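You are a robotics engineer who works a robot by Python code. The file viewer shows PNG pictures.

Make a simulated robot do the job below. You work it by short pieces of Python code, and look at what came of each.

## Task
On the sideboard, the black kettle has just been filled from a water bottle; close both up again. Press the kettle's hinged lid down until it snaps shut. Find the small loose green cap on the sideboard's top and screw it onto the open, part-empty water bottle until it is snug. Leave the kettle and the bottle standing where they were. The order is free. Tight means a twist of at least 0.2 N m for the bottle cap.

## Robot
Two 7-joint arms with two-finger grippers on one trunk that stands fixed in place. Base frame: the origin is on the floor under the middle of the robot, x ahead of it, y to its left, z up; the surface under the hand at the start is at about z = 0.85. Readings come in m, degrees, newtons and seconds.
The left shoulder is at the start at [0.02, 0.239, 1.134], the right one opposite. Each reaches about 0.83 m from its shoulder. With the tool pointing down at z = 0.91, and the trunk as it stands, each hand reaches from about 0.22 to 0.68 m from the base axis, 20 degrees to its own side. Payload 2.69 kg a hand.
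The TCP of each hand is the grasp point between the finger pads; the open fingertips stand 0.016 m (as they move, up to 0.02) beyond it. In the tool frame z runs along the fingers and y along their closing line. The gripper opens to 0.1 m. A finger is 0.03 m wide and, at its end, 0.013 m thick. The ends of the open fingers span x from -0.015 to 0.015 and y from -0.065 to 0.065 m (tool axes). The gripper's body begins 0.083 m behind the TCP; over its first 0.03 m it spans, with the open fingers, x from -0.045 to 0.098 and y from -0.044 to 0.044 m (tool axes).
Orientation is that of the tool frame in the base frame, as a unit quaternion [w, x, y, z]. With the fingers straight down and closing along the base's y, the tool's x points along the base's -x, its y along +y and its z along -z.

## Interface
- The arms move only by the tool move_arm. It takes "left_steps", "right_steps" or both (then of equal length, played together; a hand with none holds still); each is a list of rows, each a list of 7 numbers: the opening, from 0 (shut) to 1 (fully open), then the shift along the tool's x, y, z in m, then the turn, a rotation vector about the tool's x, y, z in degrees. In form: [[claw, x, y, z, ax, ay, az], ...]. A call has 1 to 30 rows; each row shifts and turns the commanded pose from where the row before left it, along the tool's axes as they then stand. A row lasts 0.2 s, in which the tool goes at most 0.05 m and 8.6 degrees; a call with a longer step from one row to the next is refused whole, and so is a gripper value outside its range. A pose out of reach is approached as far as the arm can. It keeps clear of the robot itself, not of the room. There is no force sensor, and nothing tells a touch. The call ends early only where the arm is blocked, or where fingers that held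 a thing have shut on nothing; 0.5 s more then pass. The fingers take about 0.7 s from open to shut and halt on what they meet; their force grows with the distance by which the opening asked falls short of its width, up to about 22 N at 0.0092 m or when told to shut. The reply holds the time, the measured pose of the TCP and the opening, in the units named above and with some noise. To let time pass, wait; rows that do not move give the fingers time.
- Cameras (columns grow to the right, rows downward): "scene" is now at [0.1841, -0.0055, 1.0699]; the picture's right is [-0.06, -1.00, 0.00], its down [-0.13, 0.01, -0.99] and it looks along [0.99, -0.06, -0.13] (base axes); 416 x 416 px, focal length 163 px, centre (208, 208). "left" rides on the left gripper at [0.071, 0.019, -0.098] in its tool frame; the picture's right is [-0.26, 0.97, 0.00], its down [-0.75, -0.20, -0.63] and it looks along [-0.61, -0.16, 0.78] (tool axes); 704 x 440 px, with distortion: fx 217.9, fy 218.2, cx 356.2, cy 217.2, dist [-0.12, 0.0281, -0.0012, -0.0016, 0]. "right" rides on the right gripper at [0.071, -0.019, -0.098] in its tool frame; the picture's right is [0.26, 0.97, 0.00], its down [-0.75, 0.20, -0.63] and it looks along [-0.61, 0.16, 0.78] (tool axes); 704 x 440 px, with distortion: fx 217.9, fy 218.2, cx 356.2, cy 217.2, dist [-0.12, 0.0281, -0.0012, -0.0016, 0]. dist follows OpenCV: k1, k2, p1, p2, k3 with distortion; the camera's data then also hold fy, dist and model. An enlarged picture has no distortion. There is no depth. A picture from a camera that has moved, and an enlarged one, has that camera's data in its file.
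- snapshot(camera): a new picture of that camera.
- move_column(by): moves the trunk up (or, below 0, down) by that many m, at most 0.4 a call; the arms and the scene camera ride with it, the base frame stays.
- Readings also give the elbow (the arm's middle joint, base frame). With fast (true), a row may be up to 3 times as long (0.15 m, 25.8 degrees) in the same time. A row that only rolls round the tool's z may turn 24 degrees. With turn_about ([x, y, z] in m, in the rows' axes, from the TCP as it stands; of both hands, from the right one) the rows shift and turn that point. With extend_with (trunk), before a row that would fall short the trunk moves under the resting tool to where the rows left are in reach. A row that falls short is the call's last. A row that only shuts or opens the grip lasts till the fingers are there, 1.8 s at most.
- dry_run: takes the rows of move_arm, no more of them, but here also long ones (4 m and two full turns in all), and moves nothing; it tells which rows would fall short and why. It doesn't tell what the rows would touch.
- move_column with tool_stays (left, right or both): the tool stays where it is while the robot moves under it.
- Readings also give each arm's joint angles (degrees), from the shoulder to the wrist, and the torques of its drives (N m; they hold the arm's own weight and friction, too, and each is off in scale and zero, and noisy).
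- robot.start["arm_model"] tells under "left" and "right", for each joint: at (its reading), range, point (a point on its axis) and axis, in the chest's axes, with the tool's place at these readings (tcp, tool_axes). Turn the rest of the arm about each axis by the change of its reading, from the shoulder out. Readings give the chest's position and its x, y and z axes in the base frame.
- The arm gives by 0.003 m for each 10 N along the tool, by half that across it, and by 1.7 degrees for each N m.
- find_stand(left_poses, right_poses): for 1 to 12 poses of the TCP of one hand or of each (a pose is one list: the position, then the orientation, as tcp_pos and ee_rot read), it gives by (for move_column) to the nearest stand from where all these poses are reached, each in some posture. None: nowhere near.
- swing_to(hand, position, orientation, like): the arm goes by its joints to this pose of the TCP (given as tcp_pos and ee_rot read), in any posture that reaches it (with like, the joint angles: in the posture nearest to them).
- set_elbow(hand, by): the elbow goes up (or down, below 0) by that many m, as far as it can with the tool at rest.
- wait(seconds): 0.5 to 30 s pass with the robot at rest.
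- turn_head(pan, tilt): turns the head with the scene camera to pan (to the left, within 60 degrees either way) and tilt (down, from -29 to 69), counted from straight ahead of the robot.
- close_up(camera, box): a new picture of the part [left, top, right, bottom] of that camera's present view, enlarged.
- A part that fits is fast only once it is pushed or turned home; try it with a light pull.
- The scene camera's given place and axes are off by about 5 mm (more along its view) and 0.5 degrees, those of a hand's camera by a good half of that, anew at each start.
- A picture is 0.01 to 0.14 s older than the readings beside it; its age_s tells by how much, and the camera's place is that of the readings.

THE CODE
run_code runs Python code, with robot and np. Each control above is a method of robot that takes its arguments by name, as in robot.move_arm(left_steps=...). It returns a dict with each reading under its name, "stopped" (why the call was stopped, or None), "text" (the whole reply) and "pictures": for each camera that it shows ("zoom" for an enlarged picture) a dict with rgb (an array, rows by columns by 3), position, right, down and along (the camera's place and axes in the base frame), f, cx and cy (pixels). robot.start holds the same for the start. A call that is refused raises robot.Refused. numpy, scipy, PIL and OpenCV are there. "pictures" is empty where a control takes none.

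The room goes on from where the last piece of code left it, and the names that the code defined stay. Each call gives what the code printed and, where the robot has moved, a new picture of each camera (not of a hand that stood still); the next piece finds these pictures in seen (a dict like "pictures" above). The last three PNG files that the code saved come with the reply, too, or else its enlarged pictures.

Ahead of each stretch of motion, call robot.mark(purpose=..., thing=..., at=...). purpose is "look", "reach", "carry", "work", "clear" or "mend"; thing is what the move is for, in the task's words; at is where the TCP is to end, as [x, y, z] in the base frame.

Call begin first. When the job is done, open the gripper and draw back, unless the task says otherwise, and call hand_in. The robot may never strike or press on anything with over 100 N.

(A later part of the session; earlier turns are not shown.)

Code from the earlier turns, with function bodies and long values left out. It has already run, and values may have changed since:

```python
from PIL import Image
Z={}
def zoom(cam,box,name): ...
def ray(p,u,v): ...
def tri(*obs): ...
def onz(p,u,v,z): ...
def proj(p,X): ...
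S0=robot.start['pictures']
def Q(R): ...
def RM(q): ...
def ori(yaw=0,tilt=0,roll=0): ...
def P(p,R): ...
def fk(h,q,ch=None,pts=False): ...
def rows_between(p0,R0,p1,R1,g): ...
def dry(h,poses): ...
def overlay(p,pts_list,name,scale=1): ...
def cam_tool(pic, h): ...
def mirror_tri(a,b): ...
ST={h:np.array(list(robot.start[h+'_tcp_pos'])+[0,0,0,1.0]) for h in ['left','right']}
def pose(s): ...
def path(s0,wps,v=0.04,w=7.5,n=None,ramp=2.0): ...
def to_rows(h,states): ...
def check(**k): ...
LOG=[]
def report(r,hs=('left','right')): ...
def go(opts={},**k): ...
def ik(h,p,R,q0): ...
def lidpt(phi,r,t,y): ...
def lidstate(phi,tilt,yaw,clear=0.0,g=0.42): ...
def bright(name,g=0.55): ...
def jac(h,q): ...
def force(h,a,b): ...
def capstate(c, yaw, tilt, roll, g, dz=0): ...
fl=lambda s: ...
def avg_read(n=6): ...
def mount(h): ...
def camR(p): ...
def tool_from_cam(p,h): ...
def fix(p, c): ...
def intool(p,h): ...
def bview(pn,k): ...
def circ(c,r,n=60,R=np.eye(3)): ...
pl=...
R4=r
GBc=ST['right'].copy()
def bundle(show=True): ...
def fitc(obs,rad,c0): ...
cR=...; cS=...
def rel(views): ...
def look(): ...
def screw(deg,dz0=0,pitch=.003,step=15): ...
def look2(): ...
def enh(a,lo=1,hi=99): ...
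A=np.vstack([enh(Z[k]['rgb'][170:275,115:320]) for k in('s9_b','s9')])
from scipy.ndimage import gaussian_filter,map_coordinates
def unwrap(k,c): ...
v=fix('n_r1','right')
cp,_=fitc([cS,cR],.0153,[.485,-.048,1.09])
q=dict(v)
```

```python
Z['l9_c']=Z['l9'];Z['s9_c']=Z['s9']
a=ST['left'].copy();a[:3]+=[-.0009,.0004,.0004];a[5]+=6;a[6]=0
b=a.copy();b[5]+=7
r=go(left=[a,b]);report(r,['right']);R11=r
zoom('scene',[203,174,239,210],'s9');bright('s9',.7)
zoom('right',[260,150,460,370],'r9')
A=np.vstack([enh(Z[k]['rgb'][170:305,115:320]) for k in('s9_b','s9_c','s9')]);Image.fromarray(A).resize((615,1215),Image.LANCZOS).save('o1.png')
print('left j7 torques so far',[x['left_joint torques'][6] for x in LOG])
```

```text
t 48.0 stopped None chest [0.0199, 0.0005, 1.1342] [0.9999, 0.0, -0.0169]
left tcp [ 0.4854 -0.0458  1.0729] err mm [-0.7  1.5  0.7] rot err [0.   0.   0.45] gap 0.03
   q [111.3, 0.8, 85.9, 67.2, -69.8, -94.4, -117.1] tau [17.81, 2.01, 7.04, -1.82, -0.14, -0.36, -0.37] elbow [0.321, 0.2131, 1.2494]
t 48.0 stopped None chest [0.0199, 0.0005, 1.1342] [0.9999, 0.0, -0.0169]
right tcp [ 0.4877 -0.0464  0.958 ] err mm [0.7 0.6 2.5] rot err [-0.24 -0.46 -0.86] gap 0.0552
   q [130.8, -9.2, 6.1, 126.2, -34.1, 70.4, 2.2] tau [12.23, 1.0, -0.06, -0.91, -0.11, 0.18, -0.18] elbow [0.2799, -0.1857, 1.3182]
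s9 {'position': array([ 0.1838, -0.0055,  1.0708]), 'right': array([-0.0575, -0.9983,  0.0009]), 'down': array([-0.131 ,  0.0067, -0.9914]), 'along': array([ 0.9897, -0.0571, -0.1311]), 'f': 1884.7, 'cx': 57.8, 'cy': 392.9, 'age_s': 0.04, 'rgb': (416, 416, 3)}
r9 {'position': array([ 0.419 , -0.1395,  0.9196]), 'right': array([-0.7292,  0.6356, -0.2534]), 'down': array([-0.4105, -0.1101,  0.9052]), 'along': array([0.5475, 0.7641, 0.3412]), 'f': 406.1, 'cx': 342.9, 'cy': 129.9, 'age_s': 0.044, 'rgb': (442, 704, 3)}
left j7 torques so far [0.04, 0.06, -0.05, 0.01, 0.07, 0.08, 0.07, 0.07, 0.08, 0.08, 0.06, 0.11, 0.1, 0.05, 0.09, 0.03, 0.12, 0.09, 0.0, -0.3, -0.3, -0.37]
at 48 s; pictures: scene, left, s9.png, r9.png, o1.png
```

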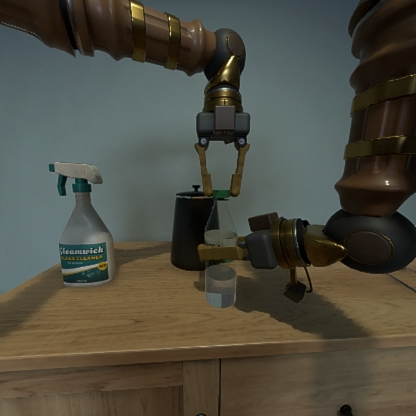

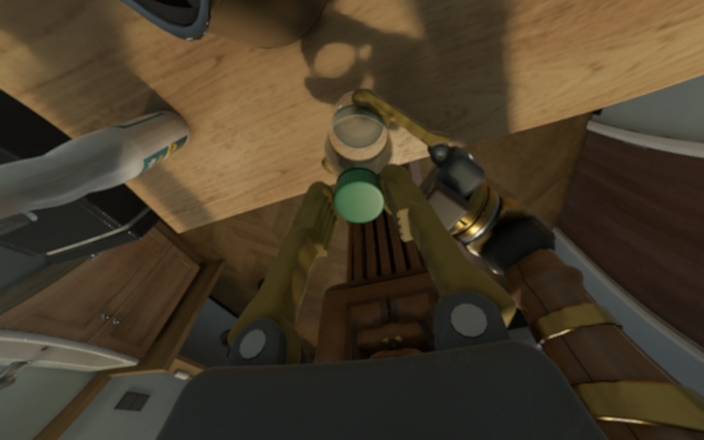

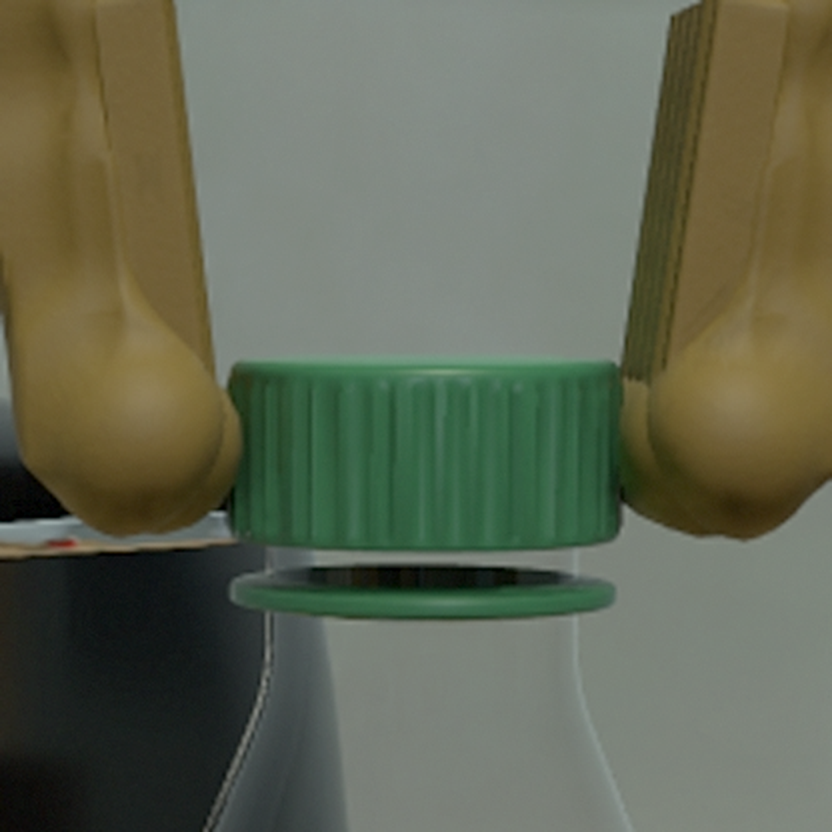

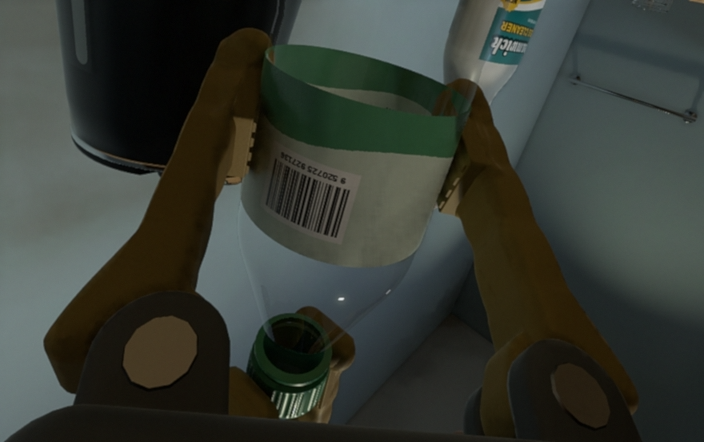

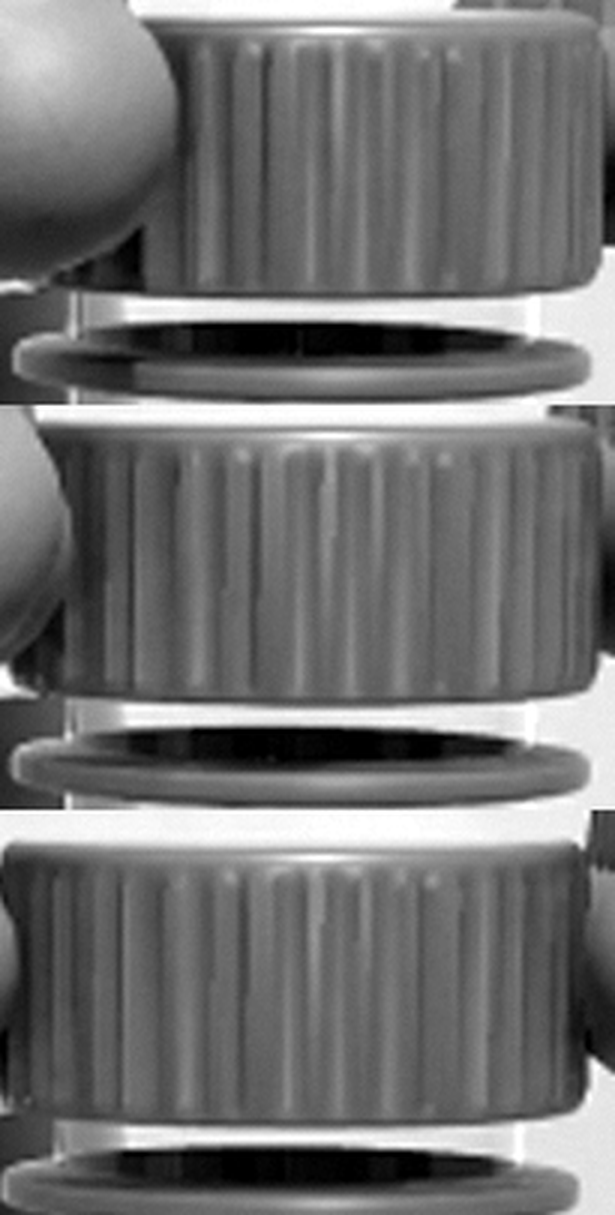

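```python
a=ST['left'].copy();a[2]+=.0035
r=go(left=[a]);report(r,['right']);print('F',force('left',R11,r))
zoom('scene',[203,174,239,210],'s9');bright('s9',.7)
```

```text
t 48.6 stopped None chest [0.0204, 0.0005, 1.1341] [0.9998, 0.0, -0.0173]
left tcp [ 0.4872 -0.0453  1.0738] err mm [ 1.1  2.  -1.9] rot err [0.12 0.11 0.33] gap 0.03
   q [111.3, 0.5, 85.9, 66.6, -69.6, -94.7, -117.6] tau [22.07, 1.85, 8.64, -4.17, -0.45, -0.08, -0.3] elbow [0.3193, 0.2125, 1.2493]
t 48.6 stopped None chest [0.0204, 0.0005, 1.1341] [0.9998, 0.0, -0.0173]
right tcp [ 0.4883 -0.0465  0.9579] err mm [1.3 0.5 2.4] rot err [-0.09 -0.29 -0.56] gap 0.0552
   q [130.9, -9.1, 6.1, 126.2, -34.3, 70.1, 2.5] tau [11.13, 1.28, -0.28, -1.21, -0.5, 0.21, -0.3] elbow [0.281, -0.187, 1.3215]
F [ 3.9975 -3.0073  7.8841]
s9 {'position': array([ 0.1842, -0.0056,  1.0706]), 'right': array([-0.0575, -0.9983,  0.0009]), 'down': array([-0.1314,  0.0067, -0.9913]), 'along': array([ 0.9897, -0.0571, -0.1316]), 'f': 1884.7, 'cx': 57.8, 'cy': 392.9, 'age_s': 0.038, 'rgb': (416, 416, 3)}
at 49 s; pictures: scene, s9.png
```

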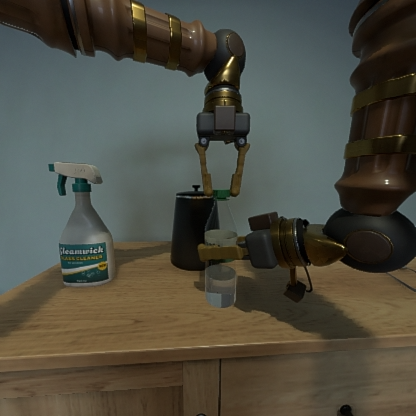

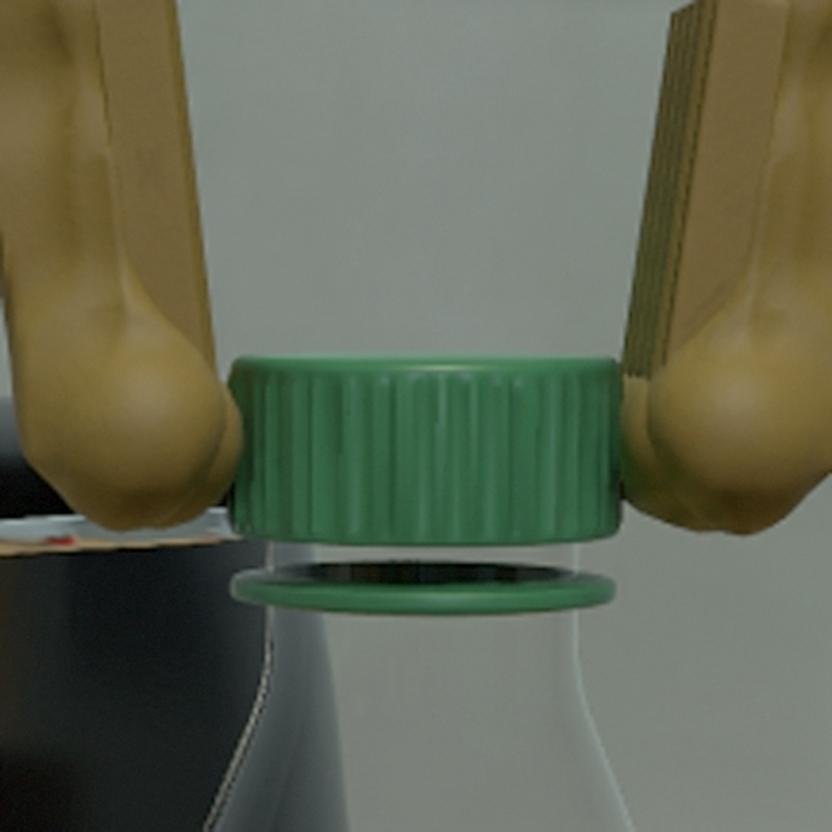

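```python
a=ST['left'].copy();a[6]=.5
b=a.copy();b[2]+=.03;b[1]+=.002;b[6]=.65
c=np.r_[.455,.05,1.18,0,0,a[5],1.0]
trL=np.r_[[a],path(a,[b,c],v=.034)]
check(left=trL)
E=GBc.copy();E[6]=.4;E[2]-=.0003
trR=path(ST['right'],[[.494,-.060,.968,43.5,72,0,.4],[.545,-.14,.972,31,72,0,.4],[.66,-.232,.973,9,72,0,.4],[.776,-.2479,.970,0,72,0,.4],E],v=.028,w=5,ramp=3.5)
check(right=trR)
robot.mark(purpose='clear',thing="green cap on the water bottle",at=fl(c))
r=go(left=trL)
if not r['stopped'] and robot.dry_run(right_steps=to_rows('right',trR))['text']=='every row is in reach':
    robot.mark(purpose='carry',thing="water bottle",at=fl(E))
    r=go(right=trR)
    zoom('scene',[230,175,310,255],'a');bright('a',.7)
    zoom('right',[220,90,500,290],'b_r4');overlay(fix('b_r4','right'),pl,'o1',1)
    print(force('right',R4,r))
```

```text
left_steps 8 max step 0.0325 0.0
every row is in reach
right_steps 18 max step 0.0275 4.26
every row is in reach
t 51.0 stopped None chest [0.0199, -0.0007, 1.1348] [0.9999, 0.0, -0.0171]
left tcp [0.4559 0.052  1.1804] err mm [0.9 2.  0.4] rot err [-0.13 -0.57  0.1 ] gap 0.0997
   q [126.6, 15.7, 83.3, 77.4, -57.4, -100.3, -121.3] tau [17.21, 0.82, 6.7, -4.28, 0.04, -0.11, 0.03] elbow [0.2775, 0.2952, 1.3255]
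t 55.7 stopped None chest [0.0204, -0.0009, 1.1348] [0.9998, 0.0, -0.0176]
right tcp [ 0.785  -0.2474  0.9597] err mm [-0.4  0.7  3. ] rot err [ 0.   -0.34  0.  ] gap 0.0552
   q [109.1, -3.3, -7.5, 62.3, -3.6, 26.6, 11.3] tau [22.05, -0.51, -1.15, -7.01, 0.22, 1.38, -0.04] elbow [0.3319, -0.2242, 1.2141]
a {'position': array([ 0.1845, -0.0055,  1.07  ]), 'right': array([-0.0575, -0.9983,  0.0009]), 'down': array([-0.1317,  0.0066, -0.9913]), 'along': array([ 0.9896, -0.0571, -0.1318]), 'f': 848.1, 'cx': -114.4, 'cy': 171.6, 'age_s': 0.043, 'rgb': (416, 416, 3)}
b_r4 {'position': array([ 0.6694, -0.2644,  0.922 ]), 'right': array([-0.0775,  0.9663, -0.2453]), 'down': array([-0.3725,  0.2001,  0.9061]), 'along': array([0.9248, 0.1616, 0.3445]), 'f': 443.1, 'cx': 341.1, 'cy': 282.6, 'age_s': 0.047, 'rgb': (442, 704, 3)}
[1.6716 1.275  2.3572]
at 56 s; pictures: scene, right, left, a.png, b_r4.png, o1.png
```

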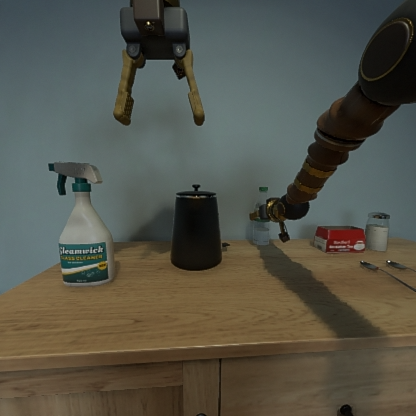

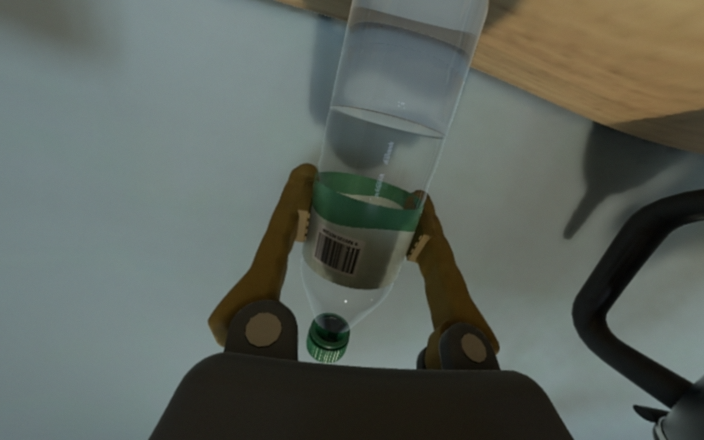

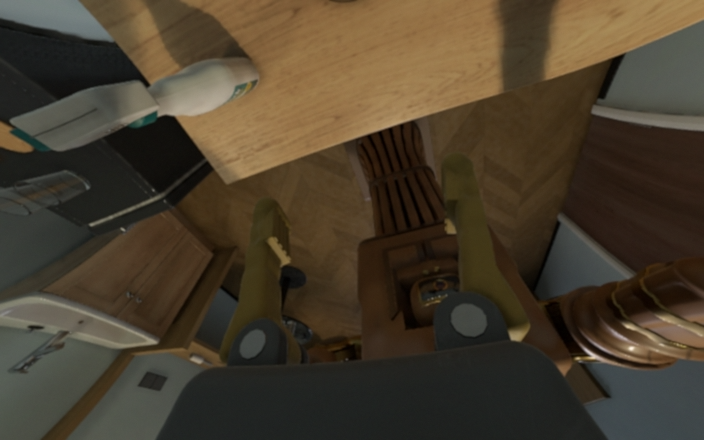

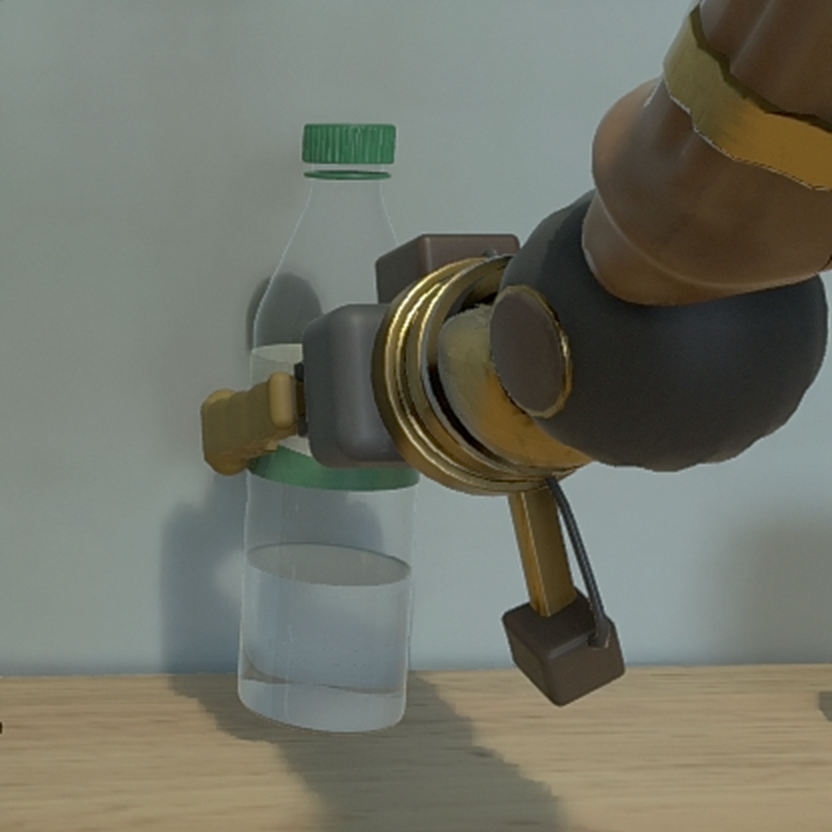

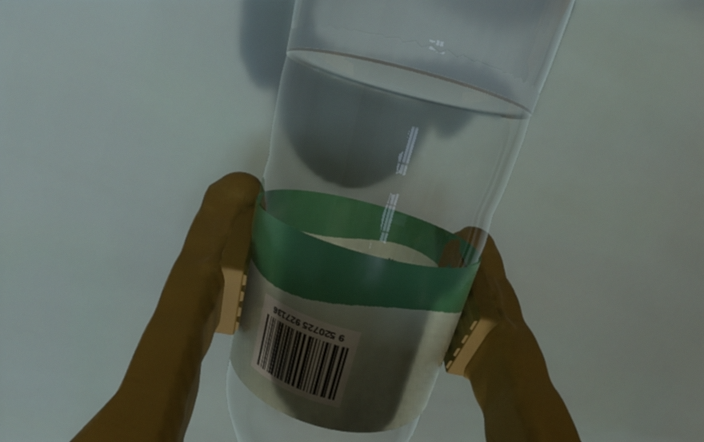

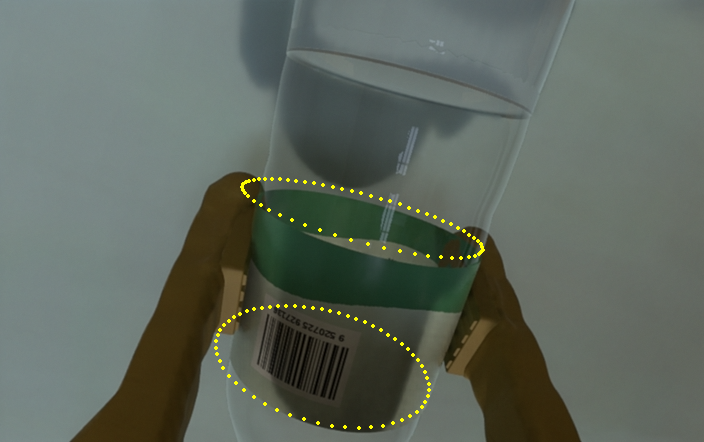

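```python
s=ST['right'].copy();s[:3]+=[-.001,-.001,-.0045]
r0=r
r=go(right=path(ST['right'],[s],n=2));print(force('right',r0,r))
zoom('scene',[230,175,310,255],'a');bright('a',.7)
```

```text
t 56.4 stopped None chest [0.0194, -0.0007, 1.1354] [0.9998, 0.0, -0.0177]
right tcp [ 0.7853 -0.2476  0.9564] err mm [0.9 1.5 4.2] rot err [ 0.   -0.43  0.  ] gap 0.0552
   q [108.8, -3.2, -7.4, 62.2, -3.8, 26.9, 11.3] tau [21.32, 0.36, -1.03, -6.7, 0.07, 1.55, -0.01] elbow [0.3372, -0.225, 1.2109]
[ 1.1665 -0.8799 -1.1972]
a {'position': array([ 0.1846, -0.0056,  1.07  ]), 'right': array([-0.0575, -0.9983,  0.0009]), 'down': array([-0.1318,  0.0067, -0.9913]), 'along': array([ 0.9896, -0.0571, -0.1319]), 'f': 848.1, 'cx': -114.4, 'cy': 171.6, 'age_s': 0.04, 'rgb': (416, 416, 3)}
at 56 s; pictures: scene, right, a.png
```

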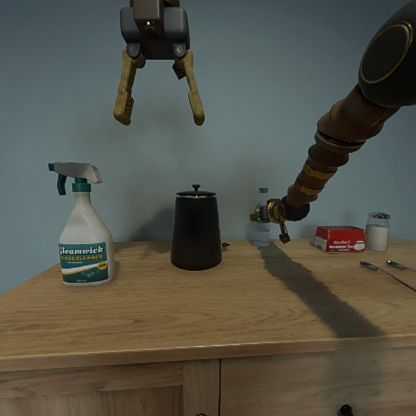

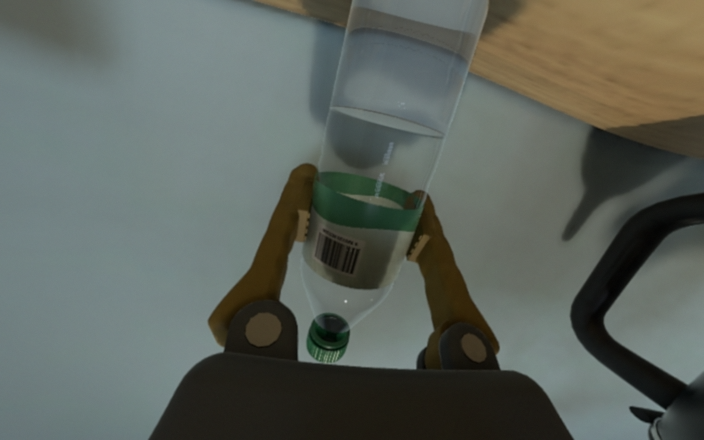

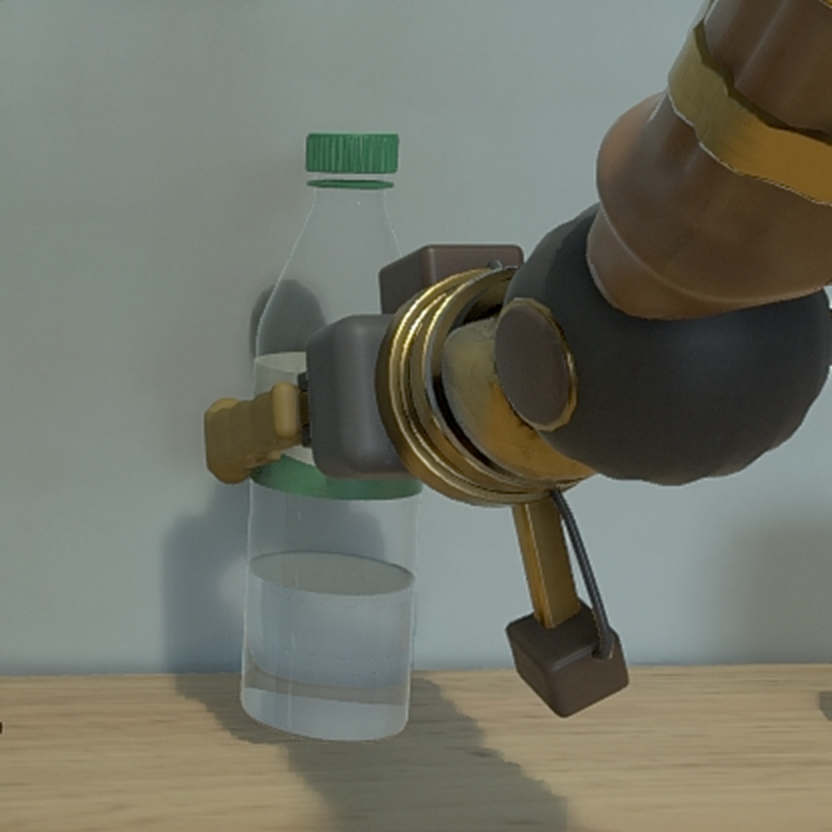

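```python
a=ST['right'].copy();a[6]=1.0
b=a.copy();b[:3]+=[-.075,0,.018]
c=np.r_[.60,-.262,1.04,0,58,0,1.0]
trR=np.r_[[a],path(a,[b,c],v=.034)]
check(right=trR)
robot.mark(purpose='clear',thing="water bottle",at=fl(c))
r=go(right=trR)
zoom('scene',[140,150,270,280],'k_end');zoom('scene',[230,185,310,265],'b_end');zoom('scene',[172,170,222,220],'lid3');bright('lid3')
Image.fromarray(np.vstack([np.hstack([Z['k_s']['rgb'],Z['k_end']['rgb']]),np.hstack([Z['b_s']['rgb'],Z['b_end']['rgb']])])).save('o1.png')
e=robot.snapshot(camera='scene')['pictures']['scene']['rgb']
Image.fromarray(np.vstack([S0['scene']['rgb'][150:330],e[150:330]])).resize((1248,1080),Image.LANCZOS).save('o2.png')
```

```text
right_steps 10 max step 0.0298 4.17
every row is in reach
t 59.4 stopped None chest [0.0202, 0.0006, 1.1336] [0.9998, 0.0, -0.0174]
right tcp [ 0.5991 -0.2611  1.0403] err mm [-0.9  0.9  0.3] rot err [ 0.11 -0.57 -0.2 ] gap 0.1
   q [147.1, -2.3, -5.8, 114.8, -12.5, 27.8, 13.7] tau [14.76, 0.08, -0.52, -4.8, 0.03, 0.95, 0.01] elbow [0.2193, -0.2287, 1.3879]
k_end {'position': array([ 0.1843, -0.0055,  1.0707]), 'right': array([-0.0575, -0.9983,  0.001 ]), 'down': array([-0.1314,  0.0066, -0.9913]), 'along': array([ 0.9897, -0.0571, -0.1316]), 'f': 521.9, 'cx': 217.6, 'cy': 185.6, 'age_s': 0.045, 'rgb': (416, 416, 3)}
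b_end {'position': array([ 0.1843, -0.0055,  1.0707]), 'right': array([-0.0575, -0.9983,  0.001 ]), 'down': array([-0.1314,  0.0066, -0.9913]), 'along': array([ 0.9897, -0.0571, -0.1316]), 'f': 848.1, 'cx': -114.4, 'cy': 119.6, 'age_s': 0.045, 'rgb': (416, 416, 3)}
lid3 {'position': array([ 0.1843, -0.0055,  1.0707]), 'right': array([-0.0575, -0.9983,  0.001 ]), 'down': array([-0.1314,  0.0066, -0.9913]), 'along': array([ 0.9897, -0.0571, -0.1316]), 'f': 1357.0, 'cx': 299.5, 'cy': 316.2, 'age_s': 0.045, 'rgb': (416, 416, 3)}
at 59 s; pictures: scene, right, lid3.png, o1.png, o2.png
```

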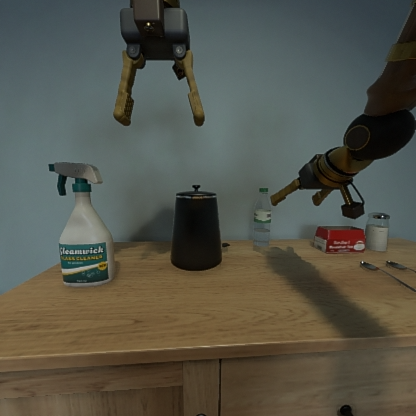

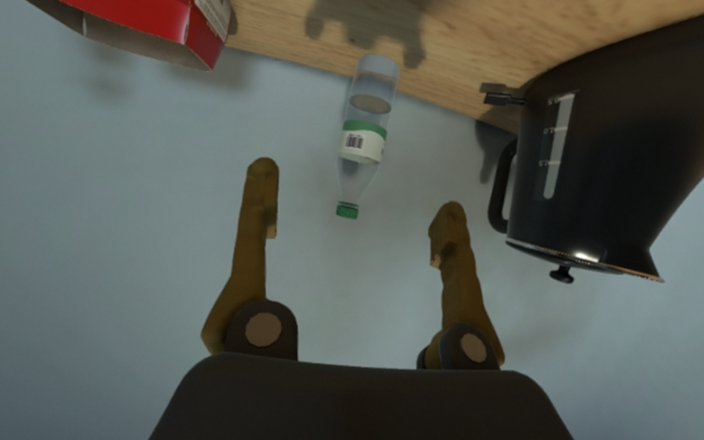

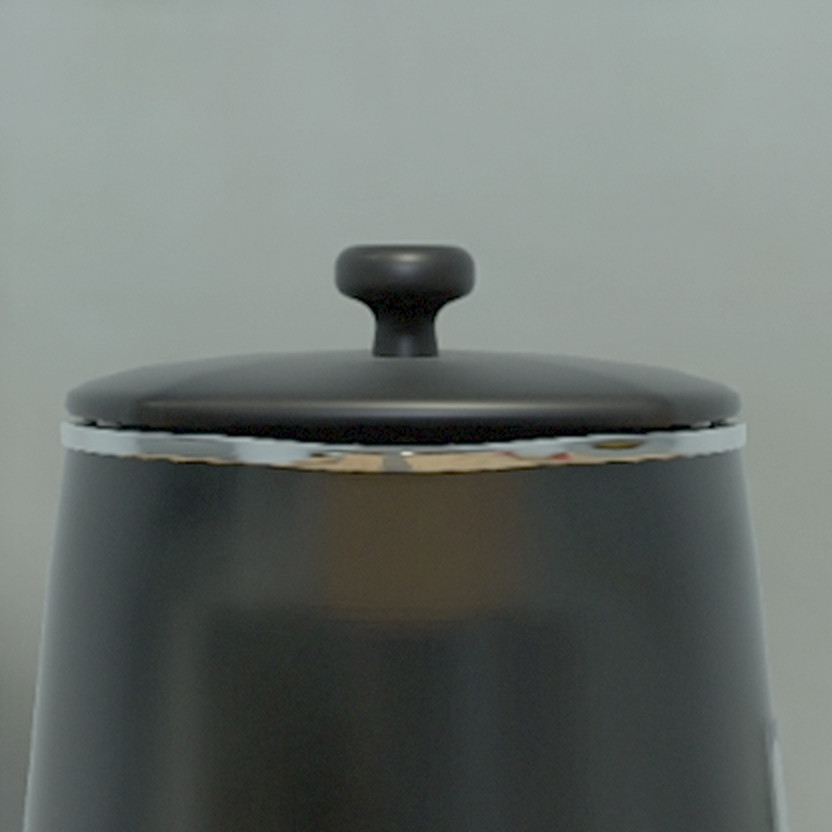

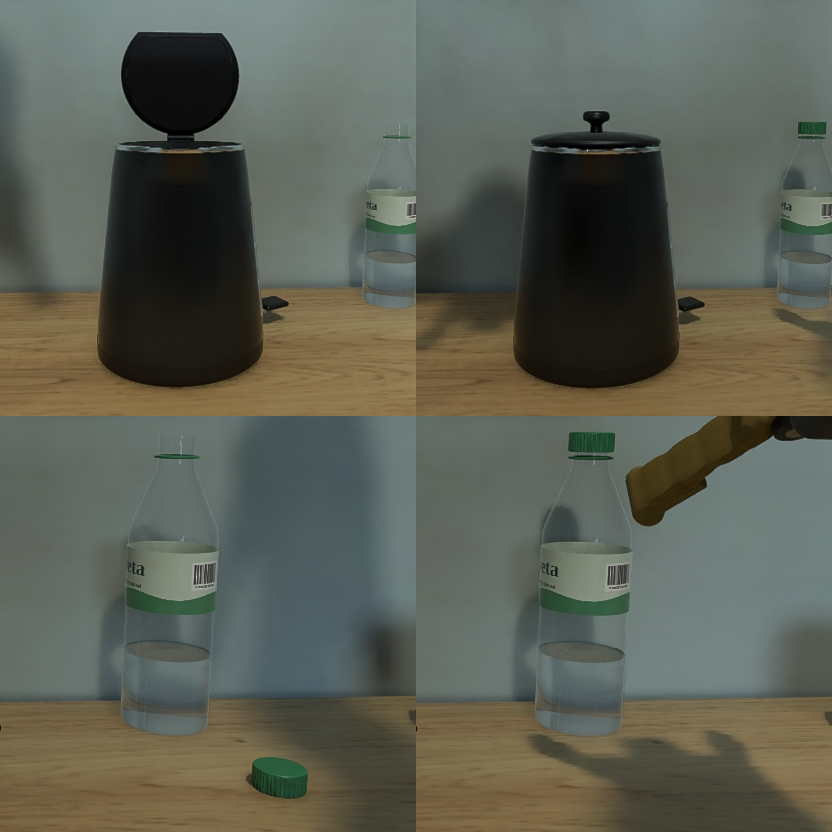

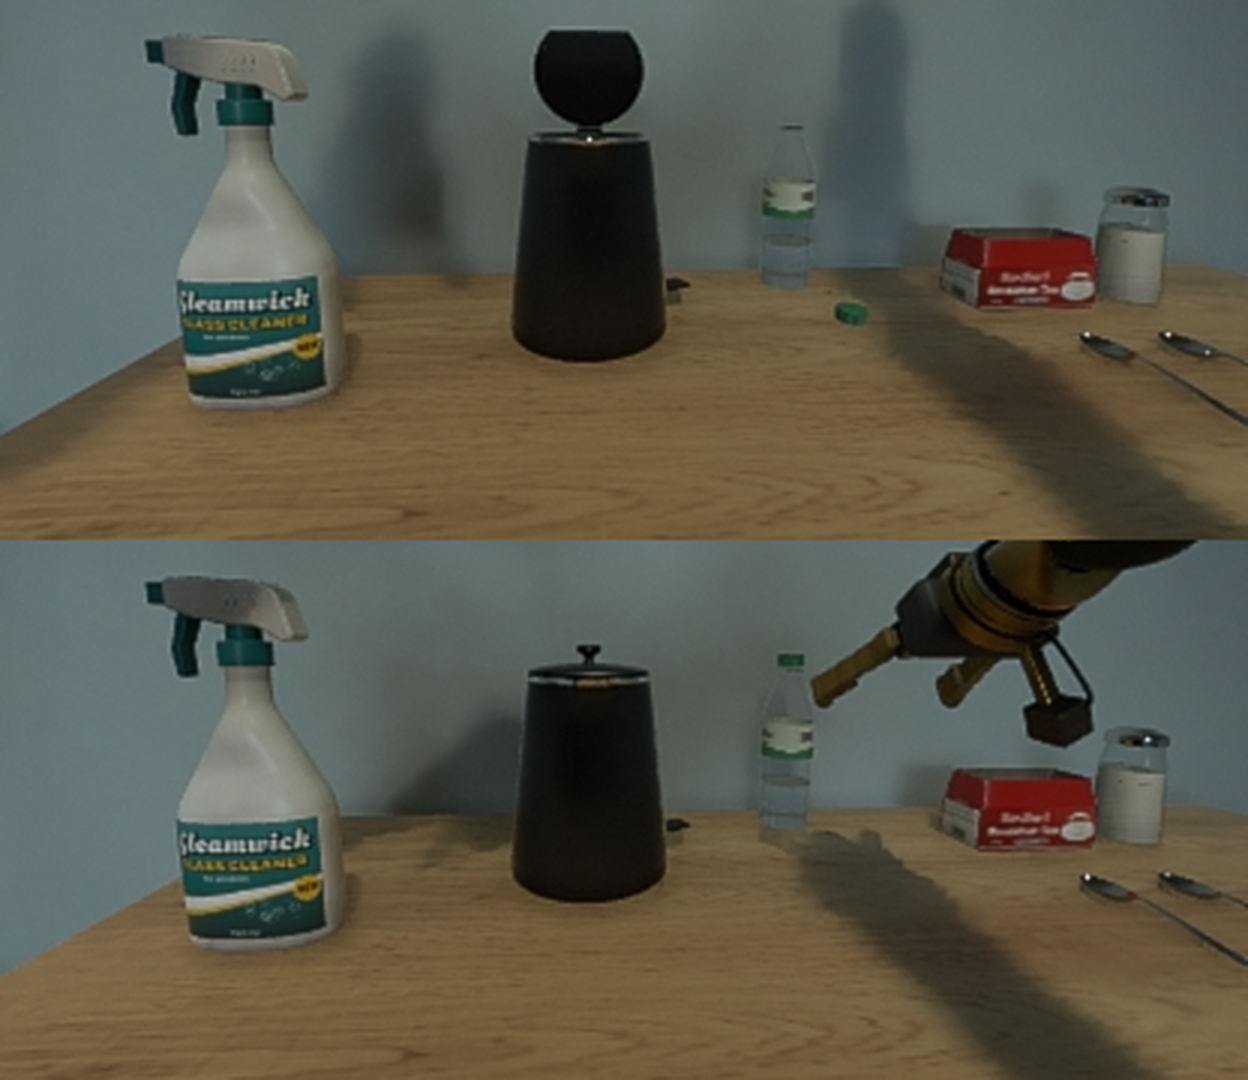

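```python
zoom('right',[490,215,680,305],'a');bright('a',.55)
zoom('right',[325,185,370,230],'b')
```

```text
a {'position': array([ 0.4776, -0.28  ,  1.0326]), 'right': array([-0.1336,  0.9666, -0.2186]), 'down': array([-0.1459,  0.199 ,  0.9691]), 'along': array([0.9802, 0.1614, 0.1145]), 'f': 673.0, 'cx': -434.3, 'cy': 68.3, 'age_s': 0.049, 'rgb': (442, 704, 3)}
b {'position': array([ 0.4776, -0.28  ,  1.0326]), 'right': array([-0.1336,  0.9666, -0.2186]), 'down': array([-0.1459,  0.199 ,  0.9691]), 'along': array([0.9802, 0.1614, 0.1145]), 'f': 2133.5, 'cx': 437.4, 'cy': 316.1, 'age_s': 0.049, 'rgb': (442, 704, 3)}
at 59 s; pictures: a.png, b.png
```

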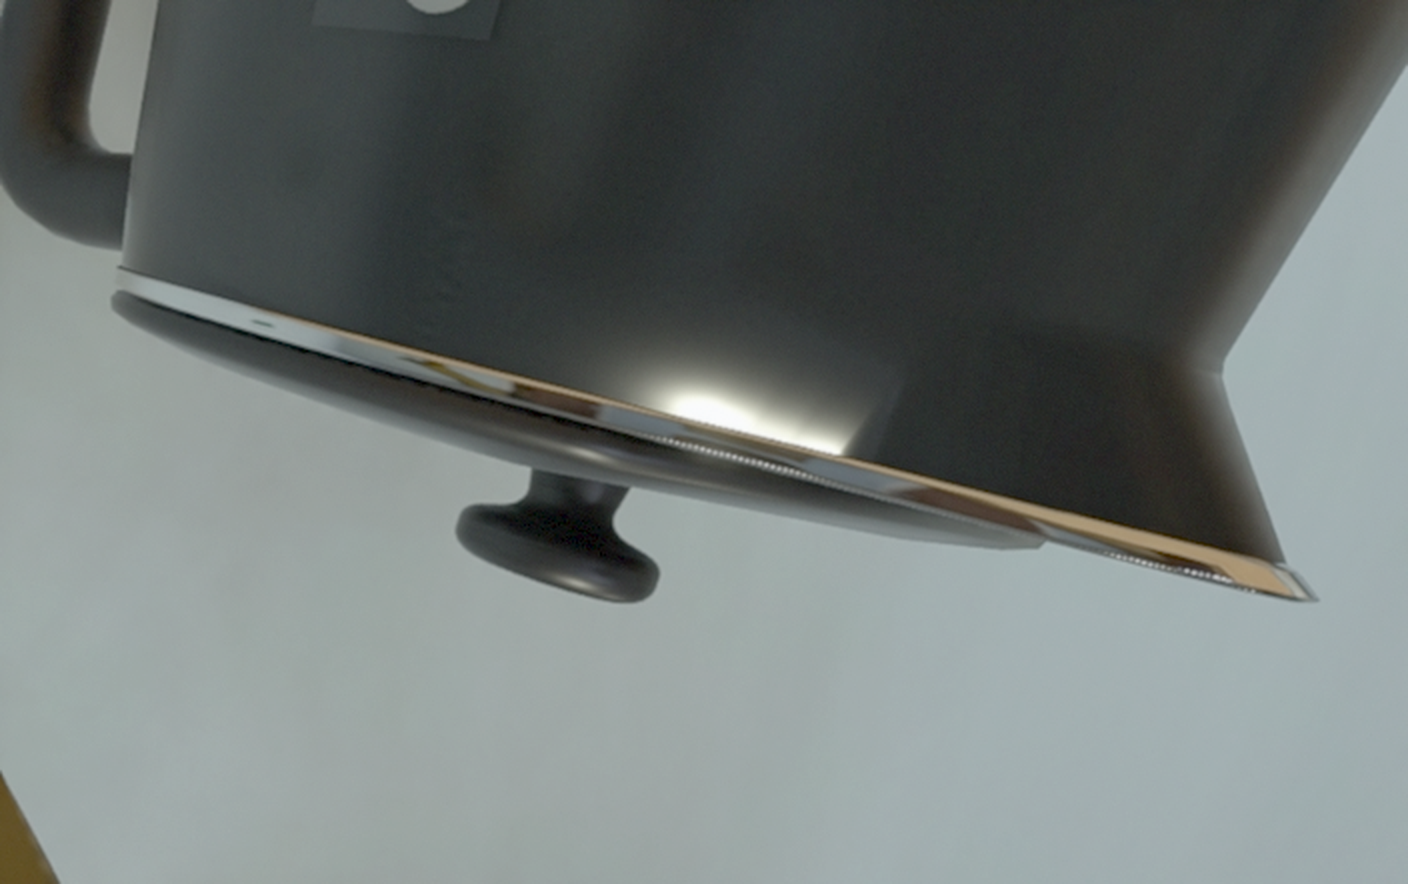

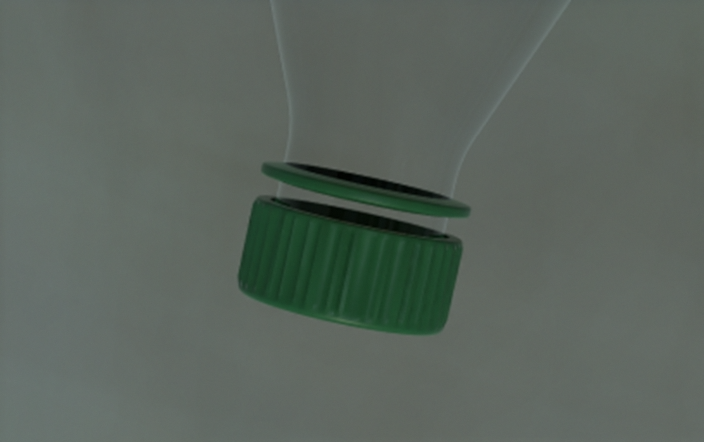

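Request:
hand_in()

```text
Handed in.
```

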